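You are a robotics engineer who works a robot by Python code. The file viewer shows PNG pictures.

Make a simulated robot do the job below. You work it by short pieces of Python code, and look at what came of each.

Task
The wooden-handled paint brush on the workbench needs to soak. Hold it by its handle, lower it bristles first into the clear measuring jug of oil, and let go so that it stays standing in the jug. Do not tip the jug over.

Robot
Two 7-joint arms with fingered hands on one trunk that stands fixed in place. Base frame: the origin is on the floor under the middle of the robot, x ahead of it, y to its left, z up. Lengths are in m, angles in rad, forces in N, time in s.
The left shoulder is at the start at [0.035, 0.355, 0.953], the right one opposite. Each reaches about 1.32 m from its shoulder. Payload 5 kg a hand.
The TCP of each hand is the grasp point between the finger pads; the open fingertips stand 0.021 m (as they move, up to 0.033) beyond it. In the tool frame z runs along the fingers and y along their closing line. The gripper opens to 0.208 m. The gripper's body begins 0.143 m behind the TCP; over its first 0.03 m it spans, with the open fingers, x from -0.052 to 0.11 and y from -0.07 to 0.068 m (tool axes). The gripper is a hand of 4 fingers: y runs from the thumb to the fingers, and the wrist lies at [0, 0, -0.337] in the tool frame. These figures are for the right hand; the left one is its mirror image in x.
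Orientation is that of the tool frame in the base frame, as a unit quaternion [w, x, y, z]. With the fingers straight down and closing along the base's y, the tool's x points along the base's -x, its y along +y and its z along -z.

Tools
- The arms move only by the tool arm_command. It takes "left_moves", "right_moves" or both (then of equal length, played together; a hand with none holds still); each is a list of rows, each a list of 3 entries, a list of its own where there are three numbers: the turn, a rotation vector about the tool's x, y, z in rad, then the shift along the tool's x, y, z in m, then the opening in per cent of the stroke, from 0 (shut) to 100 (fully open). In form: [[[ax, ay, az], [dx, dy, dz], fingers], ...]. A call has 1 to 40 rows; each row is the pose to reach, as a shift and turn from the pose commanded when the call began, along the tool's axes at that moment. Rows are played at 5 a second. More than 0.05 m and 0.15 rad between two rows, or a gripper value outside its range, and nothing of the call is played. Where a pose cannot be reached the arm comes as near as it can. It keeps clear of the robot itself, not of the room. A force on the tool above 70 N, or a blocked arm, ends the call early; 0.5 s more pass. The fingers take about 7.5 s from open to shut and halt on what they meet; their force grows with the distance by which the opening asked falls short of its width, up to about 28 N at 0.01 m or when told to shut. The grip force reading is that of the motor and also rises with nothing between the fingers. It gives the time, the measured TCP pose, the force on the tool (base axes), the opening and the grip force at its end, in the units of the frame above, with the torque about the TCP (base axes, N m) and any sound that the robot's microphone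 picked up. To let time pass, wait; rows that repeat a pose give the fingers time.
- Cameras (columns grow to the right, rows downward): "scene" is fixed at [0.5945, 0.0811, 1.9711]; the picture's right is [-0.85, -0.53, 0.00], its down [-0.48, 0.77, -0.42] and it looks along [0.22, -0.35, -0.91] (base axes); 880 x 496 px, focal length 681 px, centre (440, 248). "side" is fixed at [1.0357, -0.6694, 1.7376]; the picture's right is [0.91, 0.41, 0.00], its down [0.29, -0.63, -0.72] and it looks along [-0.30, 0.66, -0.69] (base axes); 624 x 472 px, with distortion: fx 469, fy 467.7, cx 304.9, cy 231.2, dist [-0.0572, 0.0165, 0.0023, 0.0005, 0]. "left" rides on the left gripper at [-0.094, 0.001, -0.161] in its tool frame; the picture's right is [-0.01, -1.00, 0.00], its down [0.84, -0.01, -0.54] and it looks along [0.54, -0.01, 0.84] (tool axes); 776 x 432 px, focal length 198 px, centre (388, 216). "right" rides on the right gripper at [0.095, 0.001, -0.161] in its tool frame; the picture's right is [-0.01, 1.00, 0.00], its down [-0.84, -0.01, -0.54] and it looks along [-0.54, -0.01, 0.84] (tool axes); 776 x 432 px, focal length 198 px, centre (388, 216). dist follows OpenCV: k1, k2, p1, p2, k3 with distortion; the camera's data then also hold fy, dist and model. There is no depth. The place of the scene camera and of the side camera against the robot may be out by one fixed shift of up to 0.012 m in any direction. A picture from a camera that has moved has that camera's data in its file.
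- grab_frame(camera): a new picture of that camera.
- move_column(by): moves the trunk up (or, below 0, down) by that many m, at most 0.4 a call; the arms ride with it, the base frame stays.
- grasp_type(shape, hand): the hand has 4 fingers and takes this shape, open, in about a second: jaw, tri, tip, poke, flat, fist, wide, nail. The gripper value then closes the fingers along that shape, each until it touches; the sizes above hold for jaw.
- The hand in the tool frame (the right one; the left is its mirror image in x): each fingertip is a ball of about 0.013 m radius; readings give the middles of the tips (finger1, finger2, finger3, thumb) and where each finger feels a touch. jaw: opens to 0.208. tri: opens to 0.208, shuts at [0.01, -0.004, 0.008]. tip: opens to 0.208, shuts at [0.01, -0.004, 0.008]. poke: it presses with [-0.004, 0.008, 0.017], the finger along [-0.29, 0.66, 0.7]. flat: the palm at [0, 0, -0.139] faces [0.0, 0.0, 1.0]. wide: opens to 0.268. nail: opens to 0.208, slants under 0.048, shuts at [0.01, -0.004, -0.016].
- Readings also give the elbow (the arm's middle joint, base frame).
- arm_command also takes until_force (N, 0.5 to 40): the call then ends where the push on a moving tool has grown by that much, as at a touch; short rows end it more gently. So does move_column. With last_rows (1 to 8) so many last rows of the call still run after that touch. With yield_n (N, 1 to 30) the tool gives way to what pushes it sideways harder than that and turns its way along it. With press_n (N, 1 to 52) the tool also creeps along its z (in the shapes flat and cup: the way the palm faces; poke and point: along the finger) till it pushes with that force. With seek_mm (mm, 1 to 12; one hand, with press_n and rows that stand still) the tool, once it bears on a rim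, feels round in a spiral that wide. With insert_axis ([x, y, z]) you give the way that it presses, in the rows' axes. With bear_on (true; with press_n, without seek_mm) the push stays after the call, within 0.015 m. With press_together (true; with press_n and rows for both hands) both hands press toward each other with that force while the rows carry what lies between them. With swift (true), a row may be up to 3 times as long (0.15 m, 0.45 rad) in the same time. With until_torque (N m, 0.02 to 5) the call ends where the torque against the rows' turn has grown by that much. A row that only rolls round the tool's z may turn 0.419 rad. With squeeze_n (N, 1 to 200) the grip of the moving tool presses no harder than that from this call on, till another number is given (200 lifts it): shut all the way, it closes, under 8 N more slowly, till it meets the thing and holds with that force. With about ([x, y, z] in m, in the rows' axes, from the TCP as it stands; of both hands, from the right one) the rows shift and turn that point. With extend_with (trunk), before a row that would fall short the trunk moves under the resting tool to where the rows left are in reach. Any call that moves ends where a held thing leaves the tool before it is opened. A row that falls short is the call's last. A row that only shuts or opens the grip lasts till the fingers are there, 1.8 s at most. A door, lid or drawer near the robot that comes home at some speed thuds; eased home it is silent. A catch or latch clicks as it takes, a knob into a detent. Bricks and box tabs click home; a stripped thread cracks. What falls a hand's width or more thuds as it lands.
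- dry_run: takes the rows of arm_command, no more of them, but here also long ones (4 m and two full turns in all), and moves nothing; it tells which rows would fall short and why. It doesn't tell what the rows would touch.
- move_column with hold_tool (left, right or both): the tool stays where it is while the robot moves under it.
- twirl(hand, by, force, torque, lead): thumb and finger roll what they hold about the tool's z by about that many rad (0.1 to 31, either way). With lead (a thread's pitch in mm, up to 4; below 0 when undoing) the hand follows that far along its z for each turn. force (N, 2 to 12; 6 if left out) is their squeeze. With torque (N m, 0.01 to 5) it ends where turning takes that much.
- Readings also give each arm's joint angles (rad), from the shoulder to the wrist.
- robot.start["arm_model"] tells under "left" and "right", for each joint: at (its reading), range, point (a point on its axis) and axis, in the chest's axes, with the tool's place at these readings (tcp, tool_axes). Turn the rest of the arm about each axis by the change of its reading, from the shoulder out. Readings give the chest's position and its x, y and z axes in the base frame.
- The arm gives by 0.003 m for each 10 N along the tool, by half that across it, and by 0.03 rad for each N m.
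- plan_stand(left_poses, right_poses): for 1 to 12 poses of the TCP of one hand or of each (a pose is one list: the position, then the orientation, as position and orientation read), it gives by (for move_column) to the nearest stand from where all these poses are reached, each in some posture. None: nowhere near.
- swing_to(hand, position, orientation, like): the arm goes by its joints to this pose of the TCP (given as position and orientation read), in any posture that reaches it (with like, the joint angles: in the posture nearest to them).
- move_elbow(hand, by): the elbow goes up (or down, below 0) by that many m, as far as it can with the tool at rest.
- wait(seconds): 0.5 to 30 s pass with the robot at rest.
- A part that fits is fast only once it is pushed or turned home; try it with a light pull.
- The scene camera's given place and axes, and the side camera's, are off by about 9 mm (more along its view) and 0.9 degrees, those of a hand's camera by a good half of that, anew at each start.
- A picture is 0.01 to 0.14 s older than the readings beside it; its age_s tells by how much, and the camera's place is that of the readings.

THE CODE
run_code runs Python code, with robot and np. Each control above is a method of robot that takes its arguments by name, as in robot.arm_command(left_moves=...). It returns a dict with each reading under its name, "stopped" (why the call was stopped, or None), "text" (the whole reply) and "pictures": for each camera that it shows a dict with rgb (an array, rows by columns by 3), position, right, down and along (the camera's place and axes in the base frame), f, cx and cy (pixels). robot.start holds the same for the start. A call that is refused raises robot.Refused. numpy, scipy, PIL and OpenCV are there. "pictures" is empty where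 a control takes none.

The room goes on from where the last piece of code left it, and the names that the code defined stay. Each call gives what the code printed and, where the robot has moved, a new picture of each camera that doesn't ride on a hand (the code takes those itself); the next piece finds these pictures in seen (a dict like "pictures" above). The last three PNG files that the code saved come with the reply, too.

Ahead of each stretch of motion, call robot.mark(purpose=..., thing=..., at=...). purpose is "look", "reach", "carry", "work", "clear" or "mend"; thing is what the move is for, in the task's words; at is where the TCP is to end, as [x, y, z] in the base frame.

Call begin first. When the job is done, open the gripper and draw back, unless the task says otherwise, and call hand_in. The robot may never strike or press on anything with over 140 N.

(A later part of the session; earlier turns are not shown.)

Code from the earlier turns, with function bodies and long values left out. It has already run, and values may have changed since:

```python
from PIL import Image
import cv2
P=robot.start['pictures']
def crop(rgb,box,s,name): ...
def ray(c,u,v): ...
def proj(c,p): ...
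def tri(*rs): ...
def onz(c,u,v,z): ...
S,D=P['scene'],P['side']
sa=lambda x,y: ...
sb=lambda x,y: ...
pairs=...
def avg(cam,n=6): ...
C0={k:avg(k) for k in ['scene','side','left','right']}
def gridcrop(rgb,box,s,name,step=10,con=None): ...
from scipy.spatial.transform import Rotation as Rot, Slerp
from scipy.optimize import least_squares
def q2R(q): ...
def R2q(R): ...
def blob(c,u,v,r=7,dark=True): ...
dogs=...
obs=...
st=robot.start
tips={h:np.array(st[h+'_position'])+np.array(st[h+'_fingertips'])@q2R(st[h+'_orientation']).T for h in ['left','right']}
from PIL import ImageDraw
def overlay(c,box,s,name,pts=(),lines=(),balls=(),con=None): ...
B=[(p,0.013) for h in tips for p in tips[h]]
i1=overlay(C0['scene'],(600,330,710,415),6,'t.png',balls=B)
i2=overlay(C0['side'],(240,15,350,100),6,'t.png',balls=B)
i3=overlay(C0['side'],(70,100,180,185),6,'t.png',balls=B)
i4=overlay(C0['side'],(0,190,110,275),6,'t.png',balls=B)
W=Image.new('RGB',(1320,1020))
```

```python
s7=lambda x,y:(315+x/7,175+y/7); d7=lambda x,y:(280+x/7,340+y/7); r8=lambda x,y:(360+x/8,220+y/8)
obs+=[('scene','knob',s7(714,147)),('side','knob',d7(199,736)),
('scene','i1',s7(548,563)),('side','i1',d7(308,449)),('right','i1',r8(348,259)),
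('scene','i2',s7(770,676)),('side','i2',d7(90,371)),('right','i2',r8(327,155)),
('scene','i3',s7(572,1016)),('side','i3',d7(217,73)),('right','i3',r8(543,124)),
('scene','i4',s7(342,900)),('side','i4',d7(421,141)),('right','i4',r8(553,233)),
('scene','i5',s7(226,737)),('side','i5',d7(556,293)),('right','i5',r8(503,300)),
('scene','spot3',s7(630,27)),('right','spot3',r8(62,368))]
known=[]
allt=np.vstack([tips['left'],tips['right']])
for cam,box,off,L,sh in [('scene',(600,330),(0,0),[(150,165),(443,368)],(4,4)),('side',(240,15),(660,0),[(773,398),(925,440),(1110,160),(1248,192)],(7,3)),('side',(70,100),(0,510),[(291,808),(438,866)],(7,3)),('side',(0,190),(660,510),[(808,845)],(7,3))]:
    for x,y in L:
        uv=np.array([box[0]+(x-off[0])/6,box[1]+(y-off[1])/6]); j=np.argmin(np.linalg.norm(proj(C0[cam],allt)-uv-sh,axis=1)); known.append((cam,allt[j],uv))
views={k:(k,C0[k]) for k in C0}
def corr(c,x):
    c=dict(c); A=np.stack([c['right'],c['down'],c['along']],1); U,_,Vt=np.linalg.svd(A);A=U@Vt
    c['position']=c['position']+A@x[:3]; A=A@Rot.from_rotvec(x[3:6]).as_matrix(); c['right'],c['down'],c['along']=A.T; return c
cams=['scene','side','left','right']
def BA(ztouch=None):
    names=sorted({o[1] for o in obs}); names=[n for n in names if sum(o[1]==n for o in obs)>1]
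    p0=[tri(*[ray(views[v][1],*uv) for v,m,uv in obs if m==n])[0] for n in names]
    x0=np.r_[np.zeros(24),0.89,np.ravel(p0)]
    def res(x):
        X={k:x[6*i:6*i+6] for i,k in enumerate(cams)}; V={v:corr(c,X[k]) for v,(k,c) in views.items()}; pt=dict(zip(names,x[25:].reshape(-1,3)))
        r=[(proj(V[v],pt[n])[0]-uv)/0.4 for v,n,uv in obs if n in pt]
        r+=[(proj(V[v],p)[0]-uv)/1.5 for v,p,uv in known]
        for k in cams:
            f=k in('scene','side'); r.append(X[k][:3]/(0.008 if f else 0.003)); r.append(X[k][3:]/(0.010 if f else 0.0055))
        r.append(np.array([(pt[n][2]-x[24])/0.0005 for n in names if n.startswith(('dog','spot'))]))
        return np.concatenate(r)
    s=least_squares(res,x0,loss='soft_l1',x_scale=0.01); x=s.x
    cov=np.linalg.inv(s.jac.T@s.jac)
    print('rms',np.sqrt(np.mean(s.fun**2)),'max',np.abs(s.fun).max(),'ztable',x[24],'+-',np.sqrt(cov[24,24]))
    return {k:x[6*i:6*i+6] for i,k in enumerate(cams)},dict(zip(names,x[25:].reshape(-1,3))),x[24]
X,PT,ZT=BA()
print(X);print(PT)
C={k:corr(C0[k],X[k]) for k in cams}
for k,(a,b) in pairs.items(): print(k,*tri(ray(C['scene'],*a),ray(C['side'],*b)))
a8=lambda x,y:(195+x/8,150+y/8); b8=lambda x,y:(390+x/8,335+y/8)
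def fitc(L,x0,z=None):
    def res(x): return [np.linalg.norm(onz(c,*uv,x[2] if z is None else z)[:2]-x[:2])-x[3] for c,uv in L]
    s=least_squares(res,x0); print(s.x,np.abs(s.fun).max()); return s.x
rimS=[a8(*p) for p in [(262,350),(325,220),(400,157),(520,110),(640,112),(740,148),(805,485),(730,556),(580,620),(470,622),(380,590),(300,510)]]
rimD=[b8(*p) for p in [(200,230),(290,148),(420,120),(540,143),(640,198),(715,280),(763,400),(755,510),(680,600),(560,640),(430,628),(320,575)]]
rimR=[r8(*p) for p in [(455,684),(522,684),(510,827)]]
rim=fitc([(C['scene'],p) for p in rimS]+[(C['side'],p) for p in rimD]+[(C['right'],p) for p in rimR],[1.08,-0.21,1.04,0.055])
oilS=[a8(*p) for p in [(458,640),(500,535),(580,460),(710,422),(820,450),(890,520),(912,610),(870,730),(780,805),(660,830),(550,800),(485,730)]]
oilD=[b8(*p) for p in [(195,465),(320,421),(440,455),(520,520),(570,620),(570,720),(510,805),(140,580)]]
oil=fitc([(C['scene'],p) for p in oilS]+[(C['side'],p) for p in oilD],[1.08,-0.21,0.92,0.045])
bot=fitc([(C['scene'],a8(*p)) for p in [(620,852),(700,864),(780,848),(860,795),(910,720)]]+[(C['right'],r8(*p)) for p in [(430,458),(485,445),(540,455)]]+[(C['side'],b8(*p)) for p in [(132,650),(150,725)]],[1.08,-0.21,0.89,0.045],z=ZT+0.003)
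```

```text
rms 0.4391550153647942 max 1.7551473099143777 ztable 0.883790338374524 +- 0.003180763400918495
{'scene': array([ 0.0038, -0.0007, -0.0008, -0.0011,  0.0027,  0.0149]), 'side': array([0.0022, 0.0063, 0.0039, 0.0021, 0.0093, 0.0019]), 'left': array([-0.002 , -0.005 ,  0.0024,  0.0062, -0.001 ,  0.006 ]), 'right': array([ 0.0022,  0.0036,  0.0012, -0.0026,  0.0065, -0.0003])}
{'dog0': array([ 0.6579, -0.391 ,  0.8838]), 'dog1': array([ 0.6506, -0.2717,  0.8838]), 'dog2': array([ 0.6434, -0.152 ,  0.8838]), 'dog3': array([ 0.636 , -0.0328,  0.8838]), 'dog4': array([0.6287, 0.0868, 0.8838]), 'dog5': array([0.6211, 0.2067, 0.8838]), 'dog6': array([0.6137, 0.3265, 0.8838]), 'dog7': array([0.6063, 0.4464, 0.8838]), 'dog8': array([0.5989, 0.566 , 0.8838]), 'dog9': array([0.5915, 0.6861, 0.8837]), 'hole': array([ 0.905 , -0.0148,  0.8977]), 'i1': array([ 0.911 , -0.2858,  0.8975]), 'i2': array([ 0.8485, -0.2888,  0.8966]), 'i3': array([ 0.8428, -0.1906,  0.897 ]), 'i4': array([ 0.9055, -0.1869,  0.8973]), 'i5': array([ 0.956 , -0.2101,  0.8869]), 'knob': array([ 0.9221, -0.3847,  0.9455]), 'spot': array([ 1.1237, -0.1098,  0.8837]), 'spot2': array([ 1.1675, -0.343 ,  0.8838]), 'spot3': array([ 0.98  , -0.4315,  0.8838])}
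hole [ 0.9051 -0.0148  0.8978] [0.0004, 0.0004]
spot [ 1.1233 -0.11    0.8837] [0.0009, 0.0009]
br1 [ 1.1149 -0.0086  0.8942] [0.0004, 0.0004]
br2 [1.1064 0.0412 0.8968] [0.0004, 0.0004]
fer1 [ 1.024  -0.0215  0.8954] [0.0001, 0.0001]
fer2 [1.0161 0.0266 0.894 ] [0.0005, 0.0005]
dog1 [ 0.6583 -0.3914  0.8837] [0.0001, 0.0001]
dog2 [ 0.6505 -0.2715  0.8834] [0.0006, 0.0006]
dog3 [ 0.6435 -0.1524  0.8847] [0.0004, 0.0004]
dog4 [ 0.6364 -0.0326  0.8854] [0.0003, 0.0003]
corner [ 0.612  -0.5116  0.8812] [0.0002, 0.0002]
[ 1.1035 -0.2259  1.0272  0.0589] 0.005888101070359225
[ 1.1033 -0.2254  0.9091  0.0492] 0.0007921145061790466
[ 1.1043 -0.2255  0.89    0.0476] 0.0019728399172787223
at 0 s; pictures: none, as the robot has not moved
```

```python
S,D,Rr=C['scene'],C['side'],C['right']
zb=ZT+0.008
end=onz(S,*sa(610,1060),zb); tipc=(onz(S,*sa(153,798),zb)+onz(S,*sa(90,908),zb))/2
ax=(tipc-end);Lb=np.linalg.norm(ax);ax/=Lb;nn=np.cross([0,0,1],ax)
print(end,tipc,Lb,np.degrees(np.arctan2(ax[1],ax[0])))
for p in [(347,882),(385,912),(420,952),(450,968),(500,980),(550,997),(590,1017),(575,1082),(520,1068),(470,1038),(420,1008),(380,1001),(330,1001),(291,993),(262,850),(210,957),(573,1045)]:
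    q=onz(S,*sa(*p),zb)-end; print(p,round(q@ax,4),round(q@nn,4))
print('bench back edge',onz(S,*a8(0,905),ZT),onz(S,*a8(665,0),ZT),onz(D,516,116,ZT))
print('spray nozzle',tri(ray(S,337,109),ray(D,405,435),ray(Rr,*r8(180,875))))
print('spray top back',tri(ray(S,295,91),ray(D,464,451)))
print('spray base',onz(S,330,170,ZT))
print('pegboard corner',tri(ray(S,237,77),ray(D,528,430),ray(Rr,402,362)))
print('bowl',tri(ray(S,226,487),ray(D,393,240)))
for uv in [(551,175),(555,207),(620,210),(620,225)]:
    o,d=ray(D,*uv); print('hook',[o+d*(x-o[0])/d[0] for x in (1.10,1.14,1.21)])
gridcrop(C0['scene']['rgb'],(175,320,325,410),8,'a.png')
gridcrop(C0['side']['rgb'],(350,280,475,340),10,'b.png')
```

```text
[ 0.8911 -0.0179  0.8918] [1.1125 0.0161 0.8918] 0.22398184493627313 8.73766964512651
(347, 882) 0.1323 -0.0242
(385, 912) 0.1119 -0.0191
(420, 952) 0.0908 -0.0099
(450, 968) 0.0764 -0.0087
(500, 980) 0.0555 -0.012
(550, 997) 0.0337 -0.0135
(590, 1017) 0.0152 -0.0123
(575, 1082) 0.0089 0.0131
(520, 1068) 0.0316 0.0164
(470, 1038) 0.0556 0.0134
(420, 1008) 0.0798 0.0103
(380, 1001) 0.096 0.0139
(330, 1001) 0.1146 0.0215
(291, 993) 0.1307 0.0246
(262, 850) 0.1712 -0.0228
(210, 957) 0.1682 0.0242
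(573, 1045) 0.0163 0.0003
bench back edge [ 1.2028 -0.1004  0.8838] [ 1.2182 -0.3616  0.8838] [1.1329 1.0004 0.8838]
spray nozzle (array([ 1.0583, -0.3779,  1.099 ]), [0.004, 0.0024, 0.0038])
spray top back (array([ 1.1331, -0.3707,  1.109 ]), [0.0019, 0.0019])
spray base [ 1.1093 -0.3761  0.8838]
pegboard corner (array([ 1.2008, -0.3272,  1.1395]), [0.0036, 0.0019, 0.0034])
bowl (array([0.9108, 0.1594, 0.9251]), [0.0008, 0.0008])
hook [array([ 1.1   , -0.3082,  1.5026]), array([ 1.14  , -0.0736,  1.355 ]), array([1.21  , 0.3368, 1.0965])]
hook [array([ 1.1   , -0.3735,  1.5192]), array([ 1.14  , -0.1813,  1.3823]), array([1.21  , 0.1551, 1.1427])]
hook [array([ 1.1   , -0.4861,  1.6063]), array([ 1.14  , -0.3668,  1.5258]), array([ 1.21  , -0.1582,  1.385 ])]
hook [array([ 1.1   , -0.4949,  1.6053]), array([ 1.14  , -0.3815,  1.5242]), array([ 1.21  , -0.1829,  1.3823])]
at 0 s; pictures: a.png, b.png
```

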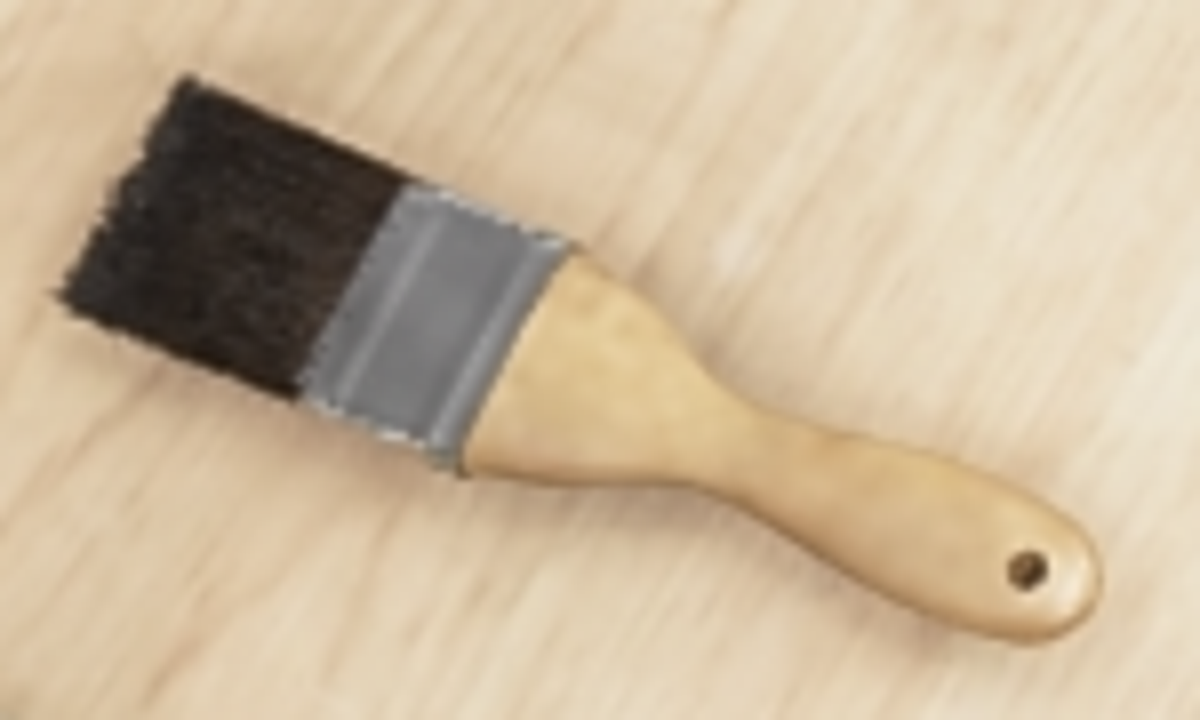

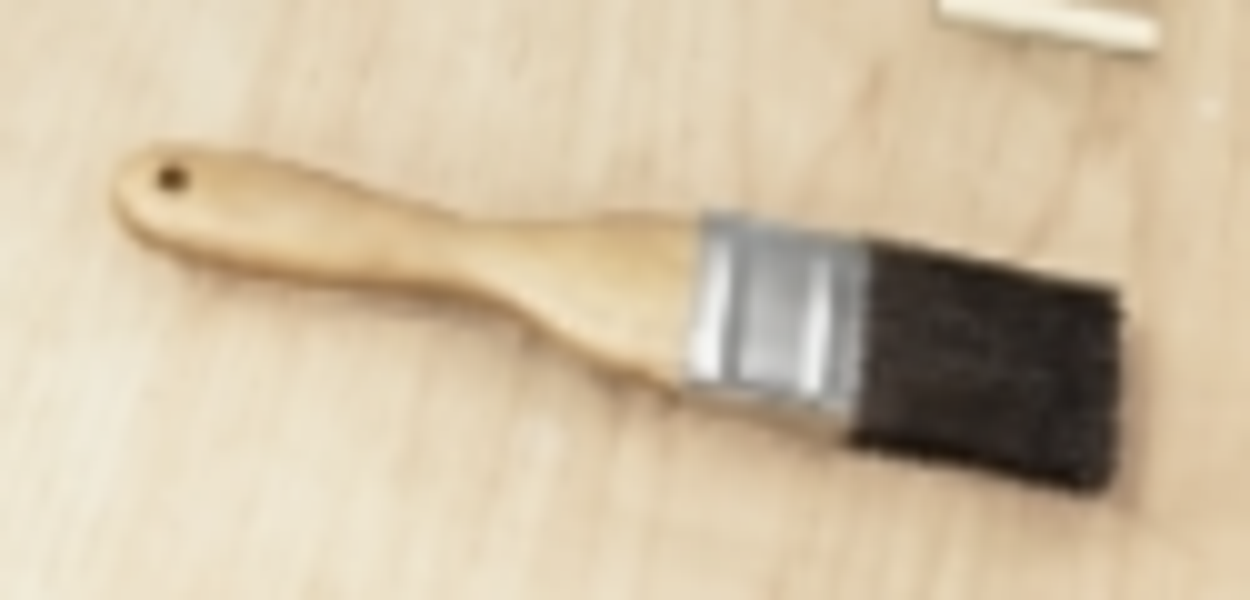

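```python
def Rg_(yaw): 
    a=np.array([np.cos(yaw),np.sin(yaw),0]); z=np.array([0,0,-1.]); x=-a; return np.stack([x,np.cross(z,x),z],1)
def Rf_(psi,tilt):
    h=np.array([np.cos(psi),np.sin(psi),0]); up=np.array([0,0,1.])
    z=h*np.cos(tilt)-up*np.sin(tilt); x=up*np.cos(tilt)+h*np.sin(tilt); return np.stack([x,np.cross(z,x),z],1)
yaw=np.arctan2(ax[1],ax[0]); Rg=Rg_(yaw); pg=end+ax*0.044; pg[2]=ZT+0.028
J=np.array([1.1035,-0.2257,ZT])
pose=lambda p,R:[float(v) for v in p]+R2q(R)
for h in ['right','left']:
    print(h,'grasp',robot.plan_stand(**{h+'_poses':[pose(pg,Rg),pose(pg+[0,0,.06],Rg)]})['text'])
    for psi in (20,0,-30,-55):
        Rf=Rf_(np.radians(psi),np.radians(16))
        print(h,psi,robot.plan_stand(**{h+'_poses':[pose(pg,Rg),pose(pg+[0,0,.06],Rg),pose(J+[0.02,0,.18],Rf),pose(J+[0.02,0,.35],Rf)]})['text'])
def rel(p0,R0,p,R,g): return [Rot.from_matrix(R0.T@R).as_rotvec().tolist(),(R0.T@(np.array(p)-p0)).tolist(),float(g)]
for h in ['right','left']:
    p0=np.array(st[h+'_position']);R0=q2R(st[h+'_orientation'])
    print(robot.dry_run(**{h+'_moves':[rel(p0,R0,pg+[0,0,.08],Rg,30),rel(p0,R0,pg,Rg,30)]}))
```

```text
right grasp by: None
right 20 by: None
right 0 by: None
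right -30 by: None
right -55 by: None
left grasp by: None
left 20 by: None
left 0 by: None
left -30 by: None
left -55 by: None
{'stopped': None, 'text': 'right hand would fall short: row 1, 2 (row 1: the arm is stretched; short by 0.086 m and 0.035 rad; the last pose is in reach with the trunk moved by 0.2 m; with extend_with the robot looks for a place from which the rows are in reach)\nright fingertips at the last pose, as now bent (base frame): [[0.89, 0.097, 0.902], [0.947, 0.106, 0.902], [0.982, -0.124, 0.902], [0.925, -0.133, 0.903]]', 'right hand would fall short': 'row 1, 2 (row 1: the arm is stretched; short by 0.086 m and 0.035 rad; the last pose is in reach with the trunk moved by 0.2 m; with extend_with the robot looks for a place from which the rows are in reach)', 'right fingertips at the last pose, as now bent (base frame)': [[0.89, 0.097, 0.902], [0.947, 0.106, 0.902], [0.982, -0.124, 0.902], [0.925, -0.133, 0.903]], 'pictures': {}}
{'stopped': None, 'text': 'left hand would fall short: row 1, 2 (row 1: joint 6 at its end (1 is at the shoulder); short by 0.155 m and 0.07 rad; no clear posture reaches the last pose from here; it does with the tool turned by [0.087, -0.524, 0.0] rad about the base axes; with extend_with the robot looks for a place from which the rows are in reach)\nleft fingertips at the last pose, as now bent (base frame): [[0.946, 0.108, 0.905], [0.888, 0.1, 0.905], [0.924, -0.132, 0.905], [0.981, -0.123, 0.905]]', 'left hand would fall short': 'row 1, 2 (row 1: joint 6 at its end (1 is at the shoulder); short by 0.155 m and 0.07 rad; no clear posture reaches the last pose from here; it does with the tool turned by [0.087, -0.524, 0.0] rad about the base axes; with extend_with the robot looks for a place from which the rows are in reach)',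 'left fingertips at the last pose, as now bent (base frame)': [[0.946, 0.108, 0.905], [0.888, 0.1, 0.905], [0.924, -0.132, 0.905], [0.981, -0.123, 0.905]], 'pictures': {}}
at 0 s; pictures: scene, side
```

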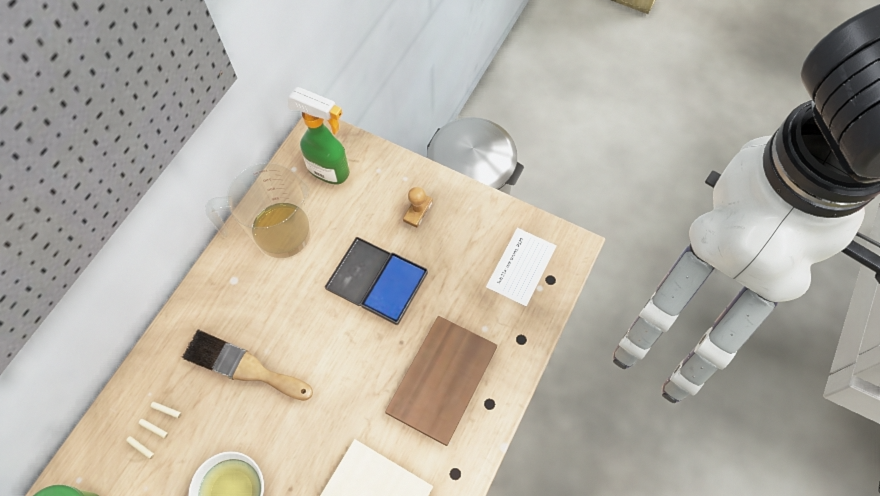

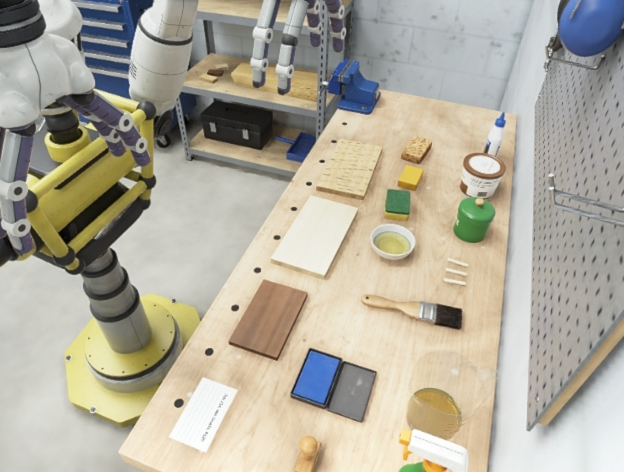

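```python
def pitch(R,a): return R@Rot.from_rotvec([0,-np.radians(a),0]).as_matrix()
print(pitch(Rg,30)[:,2])
for t in (0,2,4,6,10,15,20,30,40):
    for dz in (0,0.04):
        print(t,dz,[robot.plan_stand(**{h+'_poses':[pose(pg+[0,0,dz],pitch(Rg,t))]})['text'] for h in ('right','left')])
for psi in (20,0,-30,-55):
    Rf=Rf_(np.radians(psi),np.radians(16))
    print(psi,robot.plan_stand(right_poses=[pose(J+[0.02,0,.18],Rf),pose(J+[0.02,0,.35],Rf)])['text'])
M=st['arm_model']['right'];pt=np.array(M['point'])
print(np.linalg.norm(pt[3]-pt[1]),np.linalg.norm(pt[5]-pt[3]),np.linalg.norm(np.array(M['tcp'])-pt[5]))
```

```text
[ 0.4942  0.076  -0.866 ]
0 0 ['by: None', 'by: None']
0 0.04 ['by: None', 'by: None']
2 0 ['by: None', 'by: None']
2 0.04 ['by: None', 'by: None']
4 0 ['by: None', 'by: None']
4 0.04 ['by: None', 'by: None']
6 0 ['by: None', 'by: None']
6 0.04 ['by: None', 'by: None']
10 0 ['by: 0.2', 'by: None']
10 0.04 ['by: 0.2', 'by: None']
15 0 ['by: 0.2', 'by: 0.2']
15 0.04 ['by: 0.2', 'by: 0.2']
20 0 ['by: 0.2', 'by: 0.2']
20 0.04 ['by: 0.2', 'by: 0.2']
30 0 ['by: 0.2', 'by: 0.2']
30 0.04 ['by: 0.2', 'by: 0.2']
40 0 ['by: 0.0', 'by: 0.1']
40 0.04 ['by: 0.1', 'by: 0.2']
20 by: 0.2
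0 by: 0.2
-30 by: 0.2
-55 by: None
0.5109721518830551 0.47192399811834107 0.3371593243557117
at 0 s; pictures: scene, side
```

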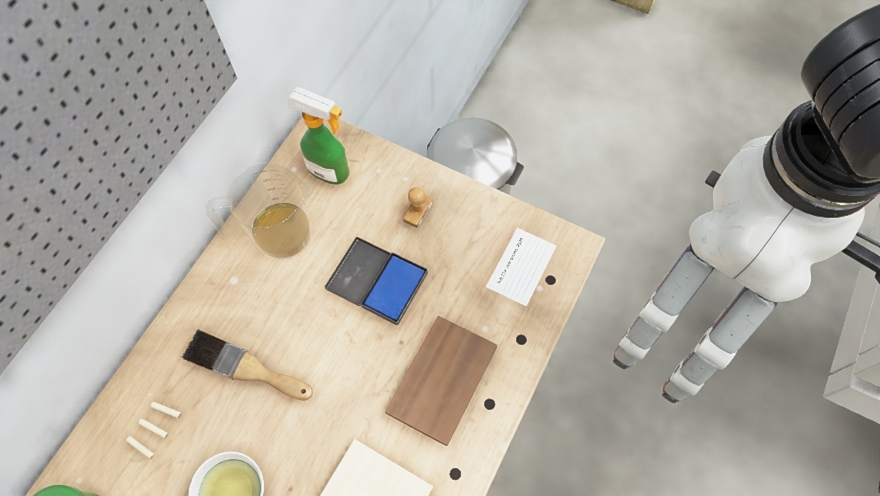

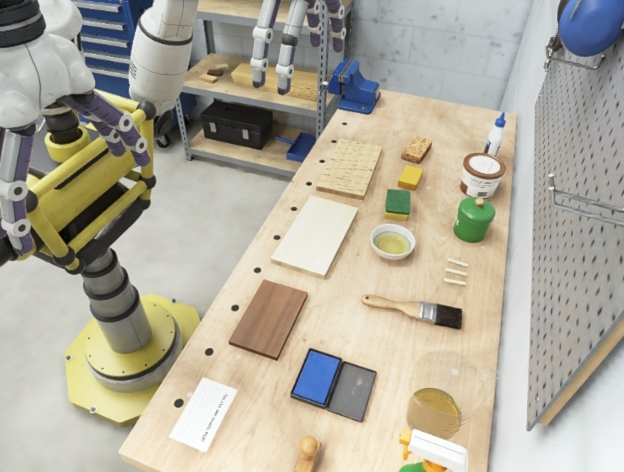

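```python
p0=np.array(st['right_position']);R0=q2R(st['right_orientation'])
for dx,dz in [(0,0),(0.005,0),(0.01,0),(0.015,0),(0.02,0),(0.03,0),(0,0.04),(0,0.08),(0,0.12)]:
    print(dx,dz,robot.dry_run(right_moves=[rel(p0,R0,pg+[dx,0,dz],Rg,30)]).get('right hand would fall short'))
def fk(q,ch,h='right'):
    M=st['arm_model'][h]; cp,cR=ch
    R=np.eye(3);t=np.zeros(3);pts=[];axs=[]
    for i in range(7):
        p=R@np.array(M['point'][i])+t;a=R@np.array(M['axis'][i]);a/=np.linalg.norm(a)
        pts.append(cp+cR@p);axs.append(cR@a)
        Q=Rot.from_rotvec(a*(q[i]-M['at'][i])).as_matrix();R=Q@R;t=Q@(t-p)+p
    return cp+cR@(R@np.array(M['tcp'])+t),cR@R@np.array(M['tool_axes']).T,np.array(pts),np.array(axs)
ch0=(np.array(st['chest position']),np.array(st['chest axes']).T)
print(fk(st['right_joint angles'],ch0)[:3])
```

```text
0 0 row 1 (row 1: the arm is stretched; short by 0.044 m and 0.017 rad; the last pose is in reach with the trunk moved by 0.2 m; with extend_with the robot looks for a place from which the rows are in reach)
0.005 0 row 1 (row 1: the arm is stretched; short by 0.052 m and 0.017 rad; the last pose is in reach with the trunk moved by 0.25 m; with extend_with the robot looks for a place from which the rows are in reach)
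0.01 0 row 1 (row 1: the arm is stretched; short by 0.059 m and 0.017 rad; no clear posture reaches the last pose from here; it does with the tool turned by [0.419, -0.314, 0.0] rad about the base axes; with extend_with the robot looks for a place from which the rows are in reach)
0.015 0 row 1 (row 1: the arm is stretched; short by 0.066 m and 0.017 rad; no clear posture reaches the last pose from here; it does with the tool turned by [0.419, -0.314, 0.0] rad about the base axes; with extend_with the robot looks for a place from which the rows are in reach)
0.02 0 row 1 (row 1: the arm is stretched; short by 0.072 m and 0.035 rad; no clear posture reaches the last pose from here; it does with the tool turned by [0.419, -0.314, 0.0] rad about the base axes; with extend_with the robot looks for a place from which the rows are in reach)
0.03 0 row 1 (row 1: the arm is stretched; short by 0.088 m and 0.035 rad; no clear posture reaches the last pose from here; it does with the tool turned by [0.419, -0.314, 0.0] rad about the base axes; with extend_with the robot looks for a place from which the rows are in reach)
0 0.04 row 1 (row 1: the arm is stretched; short by 0.065 m and 0.017 rad; the last pose is in reach with the trunk moved by 0.25 m; with extend_with the robot looks for a place from which the rows are in reach)
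0 0.08 row 1 (row 1: the arm is stretched; short by 0.086 m and 0.035 rad; no clear posture reaches the last pose from here; it does with the tool turned by [0.419, -0.314, 0.0] rad about the base axes; with extend_with the robot looks for a place from which the rows are in reach)
0 0.12 row 1 (row 1: joint 6 at its end (1 is at the shoulder); short by 0.109 m and 0.035 rad; no clear posture reaches the last pose from here; it does with the tool turned by [0.419, -0.314, 0.0] rad about the base axes; with extend_with the robot looks for a place from which the rows are in reach)
(array([ 0.4867, -0.2991,  1.2805]), array([[-0.9946,  0.1038, -0.0029],
       [ 0.1038,  0.9946,  0.0014],
       [ 0.003 ,  0.0011, -1.    ]]), array([[ 0.0346, -0.2685,  0.9522],
       [ 0.0346, -0.3552,  0.9522],
       [ 0.0718, -0.4298,  1.0804],
       [ 0.181 , -0.5761,  1.3891],
       [ 0.2821, -0.5035,  1.4816],
       [ 0.4876, -0.2995,  1.6177],
       [ 0.4875, -0.2995,  1.5627]]))
at 0 s; pictures: scene, side
```

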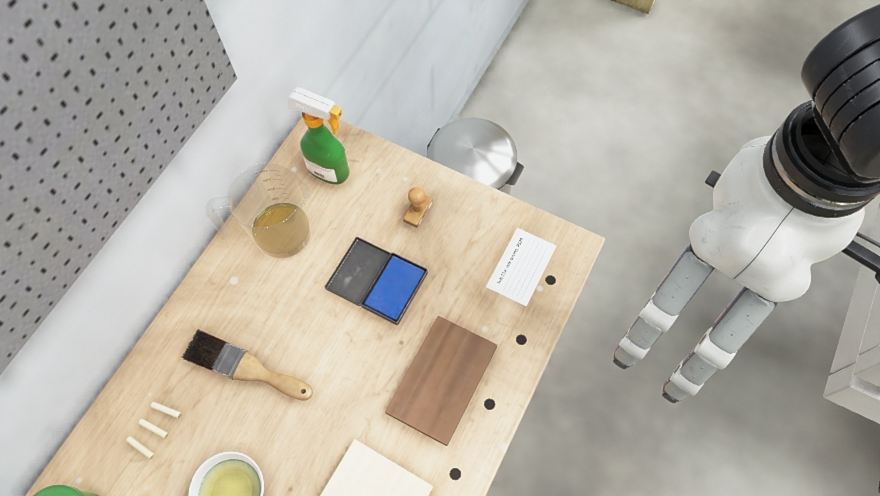

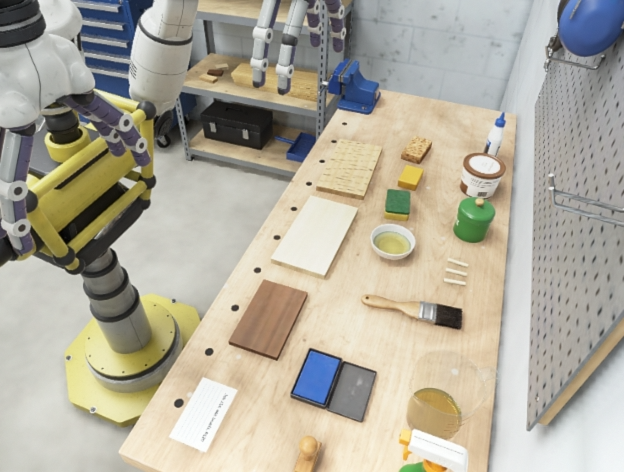

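```python
robot.mark(purpose='reach',thing='wooden-handled paint brush',at=[float(v) for v in pg])
r=robot.move_column(by=0.28,hold_tool='both')
print(r['text'])
```

```text
time: 4.7
left_position: [0.6401, 0.2133, 1.3084]
left_orientation: [0.002, 0.051, 0.999, -0.001]
left_force: [0.1, 0.2, -0.4]
left_torque: [0.02, 0.04, -0.01]
left_opening: 0.2077
left_grip_force: 0.1
left_shape: jaw
left_fingertips: [[-0.029, 0.1172, 0.0086], [0.0294, 0.1169, 0.0076], [0.028, -0.1171, 0.0081], [-0.0284, -0.1165, 0.0083]]
left_joint angles: [2.763, 0.23, -2.56, 1.536, -0.398, 1.405, -1.108]
left_elbow: [0.2346, 0.4517, 1.6904]
right_position: [0.4883, -0.2985, 1.2805]
right_orientation: [-0.001, 0.051, 0.999, 0.002]
right_force: [0.6, 0.4, -0.3]
right_torque: [0.04, -0.02, 0.0]
right_opening: 0.2078
right_grip_force: 0.0
right_shape: jaw
right_fingertips: [[0.029, 0.116, 0.0095], [-0.0288, 0.1162, 0.009], [-0.0291, -0.116, 0.0087], [0.0293, -0.1172, 0.0086]]
right_joint angles: [2.775, 0.705, -2.232, 1.962, 2.431, -1.536, -0.536]
right_elbow: [0.1904, -0.6622, 1.6085]
trunk travel left (down, up): [-0.612, 0.009]
chest position: [0.0002, 0.0007, 1.2331]
chest axes: [[1.0, 0.0, 0.0002], [0.0, 1.0, 0.0001], [-0.0002, -0.0001, 1.0]]
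at 5 s; pictures: scene, side
```

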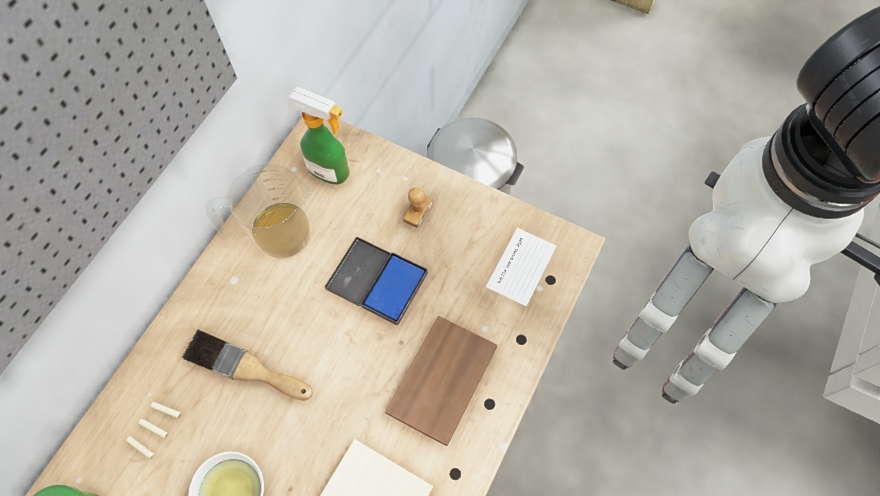

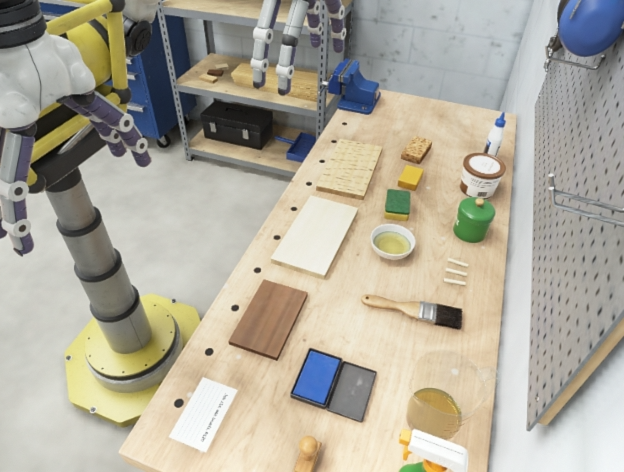

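```python
last=r
def cur(r=None):
    r=r or last; return np.array(r['right_position']),q2R(r['right_orientation'])
def chest(r=None):
    r=r or last; return np.array(r['chest position']),np.array(r['chest axes']).T
def dry(W):
    p0,R0=cur(); return robot.dry_run(right_moves=[rel(p0,R0,p,R,30) for p,R in W])['text'].split('\n')[0]
pre=(pg+[-0.01,0,0.07],pitch(Rg,4))
for t in (0,1,2):
  for dx in (0,0.004,0.008,0.012):
    print(t,dx,dry([pre,(pg+[dx,0,-0.002],pitch(Rg,t))]))
def Rpath(u,psi,tilt):
    # pitch the bristles down and yaw to the right at once
    b=np.radians(90+tilt)*u[0]; y=yaw+(np.radians(psi-180)-yaw)*u[1]
    return Rot.from_rotvec([0,0,y]).as_matrix()@Rot.from_rotvec([0,b,0]).as_matrix()@Rg_(0)
for psi in (25,15,5):
    Rf=Rf_(np.radians(psi),np.radians(10)); Rl=pitch(Rg,6)
    rv=Rot.from_matrix(Rf@Rl.T).as_rotvec(); print(psi,rv,np.degrees(np.linalg.norm(rv)))
    pl=pg+[-0.02,-0.01,0.09]; pa=J+[0.01,0,0.36]
    if rv[0]<0: rv=rv*(1-2*np.pi/np.linalg.norm(rv))
    W=[pre,(pg,pitch(Rg,1)),(pl,Rl)]
    for u in np.linspace(0,1,11)[1:]:
        pm=np.array([0.85,-0.12,1.28]); W.append(((1-u)**2*pl+2*u*(1-u)*pm+u*u*pa,Rot.from_rotvec(rv*u).as_matrix()@Rl))
    W.append((J+[0.02,0,0.175],Rf_(np.radians(psi),np.radians(17))))
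    print(dry(W))
```

```text
0 0 every row is in reach
0 0.004 every row is in reach
0 0.008 every row is in reach
0 0.012 right hand would fall short: row 2 (row 2: the arm is stretched; short by 0.007 m and 0.0 rad; no clear posture reaches the last pose from here; it does with the tool turned by [0.035, -0.262, 0.0] rad about the base axes; with extend_with the robot looks for a place from which the rows are in reach)
1 0 every row is in reach
1 0.004 every row is in reach
1 0.008 every row is in reach
1 0.012 every row is in reach
2 0 every row is in reach
2 0.004 every row is in reach
2 0.008 every row is in reach
2 0.012 every row is in reach
25 [ 1.9254  0.5838 -2.1359] 168.1251248585491
every row is in reach
15 [ 2.045   0.4298 -2.2376] 175.42108245924234
every row is in reach
5 [-2.0955 -0.2524  2.2622] 177.26666696022096
every row is in reach
at 5 s; pictures: scene, side
```

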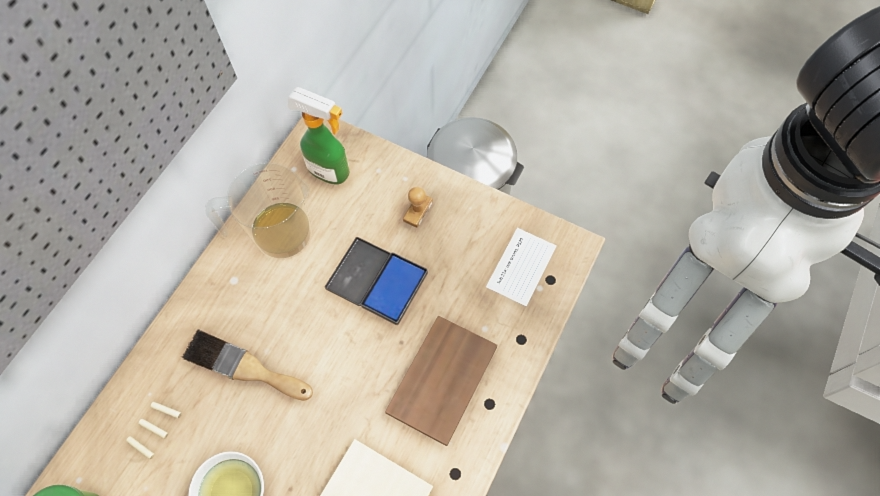

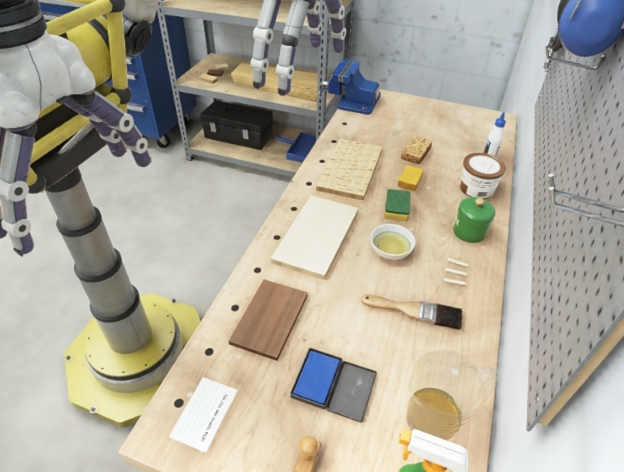

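```python
cmd=list(cur())
def ease(u): return u*u*(3-2*u)
def play(W,**kw):
    global last,cmd
    rows=[rel(cmd[0],cmd[1],p,R,g) for p,R,g in W]
    r=robot.arm_command(right_moves=rows,**kw); last=r
    cmd=list(cur()) if r['stopped'] else [np.array(W[-1][0]),W[-1][1]]
    print('stopped:',r['stopped']); print('\n'.join(l for l in r['text'].split('\n') if not l.startswith('left')))
    p,R=cur(); print('err',p-W[-1][0],Rot.from_matrix(R@W[-1][1].T).as_rotvec())
    return r
def slerp(Ra,Rb,u): return Rot.from_rotvec(Rot.from_matrix(Rb@Ra.T).as_rotvec()*u).as_matrix()@Ra
p0,R0=cur(); p1=pg+[-0.006,0,0.06]; R1=pitch(Rg,2.5); pm=np.array([0.84,-0.06,1.16])
n=28; W=[]
for i in range(1,n+1):
    u=ease(i/n); W.append(((1-u)**2*p0+2*u*(1-u)*pm+u*u*p1,slerp(R0,R1,u),100+(24-100)*i/n))
print(dry([w[:2] for w in W]))
robot.mark(purpose='reach',thing='handle of the paint brush',at=[float(v) for v in pg])
r=play(W)
H1=avg('right'); S1=avg('scene',4); D1=avg('side',4); r1=r
gridcrop(H1['rgb'],(0,0,776,432),2,'a.png')
```

```text
every row is in reach
stopped: None
time: 10.8
right_position: [0.9277, -0.0118, 0.972]
right_orientation: [0.02, -0.073, 0.997, 0.001]
right_force: [0.4, -0.5, 0.0]
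right_torque: [0.01, -0.01, 0.0]
right_opening: 0.0455
right_grip_force: 0.1
right_shape: jaw
right_fingertips: [[0.0291, 0.0279, 0.0061], [-0.029, 0.0288, 0.0059], [-0.0289, -0.0276, 0.0061], [0.0293, -0.0336, 0.0071]]
right_joint angles: [1.794, -0.117, -2.059, 0.588, 2.103, -1.452, -1.091]
right_elbow: [0.5093, -0.2623, 1.3285]
right joints allow a turn about the tool's z of: [4.189, -1.92]
trunk travel left (down, up): [-0.612, 0.009]
chest position: [0.0, 0.0008, 1.2336]
chest axes: [[1.0, 0.0, 0.0004], [0.0, 1.0, 0.0], [-0.0004, 0.0, 1.0]]
err [-0.0009 -0.0006  0.0002] [-0.0014  0.0034 -0.0063]
at 11 s; pictures: scene, side, a.png
```

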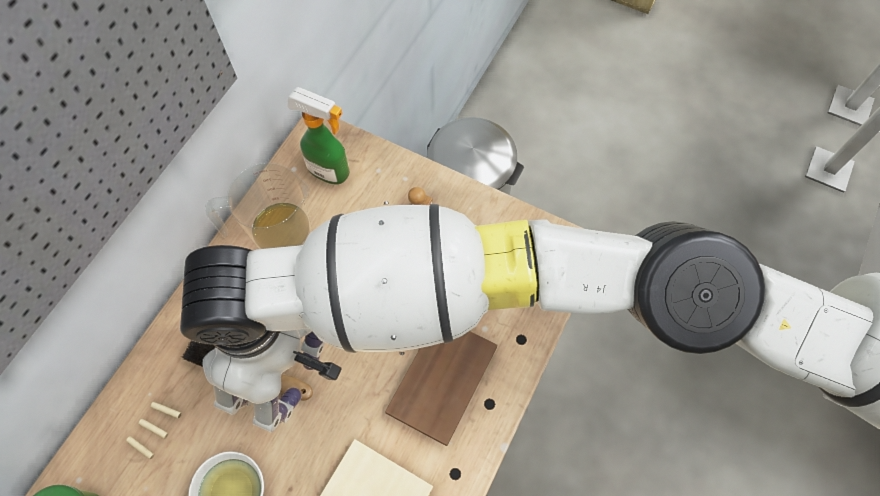

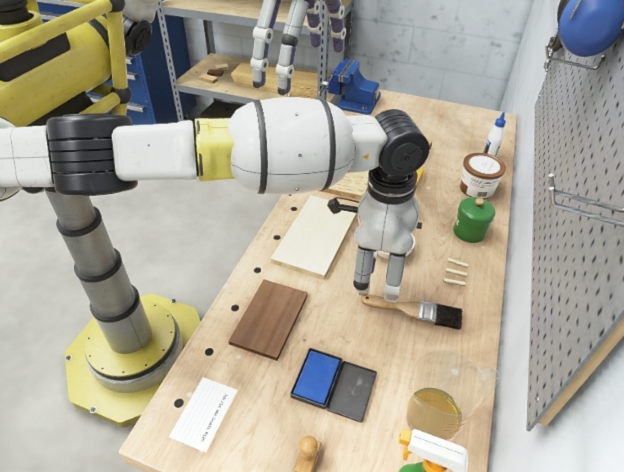

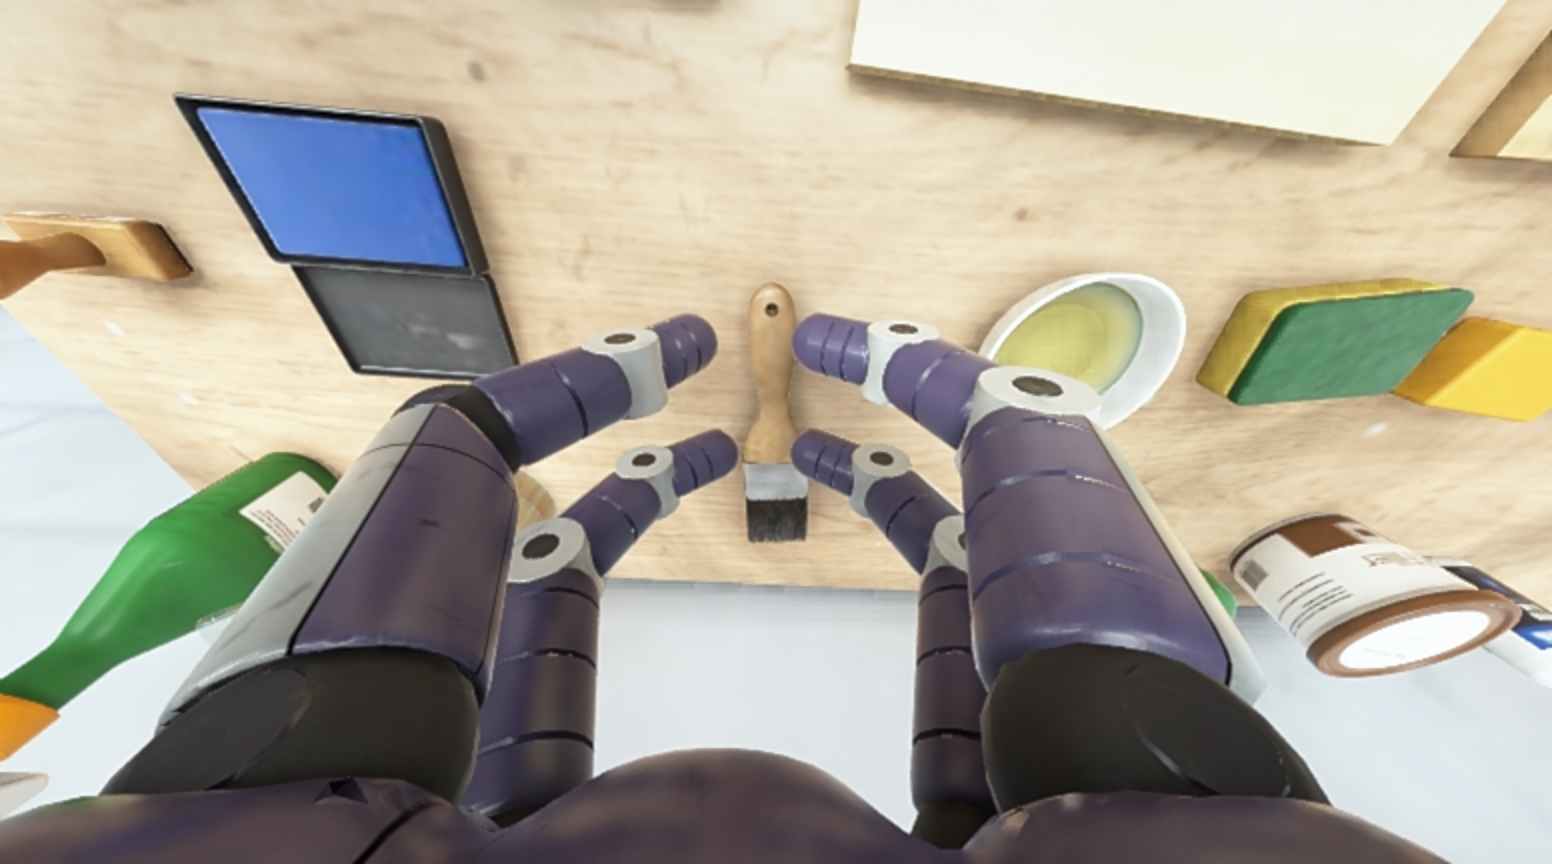

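```python
views['r1']=('right',H1); h2=lambda x,y:(x/2,y/2)
Hc=corr(H1,X['right'])
for n in ['hole','i1','i2','i3','i4','i5','spot3']: print(n,proj(Hc,PT[n])*2)
def tipsw(r): 
    p,R=cur(r); return p+np.array(r['right_fingertips'])@R.T
T1=tipsw(r1)
overlay(Hc,(300,130,470,280),7,'a.png',balls=[(p,.013) for p in T1],pts=[PT['hole']],lines=[[end,tipc]])
overlay(corr(D1,X['side']),(340,240,470,340),8,'b.png',balls=[(p,.013) for p in T1],pts=[PT['hole']])
overlay(Hc,(40,40,270,210),5,'c.png',pts=[PT[n] for n in ['i1','i2','i3','i4','i5','spot3']])
```

```text
hole [[770.0071 310.2729]]
i1 [[274.478 253.625]]
i2 [[189.3521 105.8748]]
i3 [[413.573  127.4661]]
i4 [[463.3851 269.076 ]]
i5 [[460.1866 341.7419]]
spot3 [[110.6125 330.62  ]]
at 11 s; pictures: a.png, b.png, c.png
```

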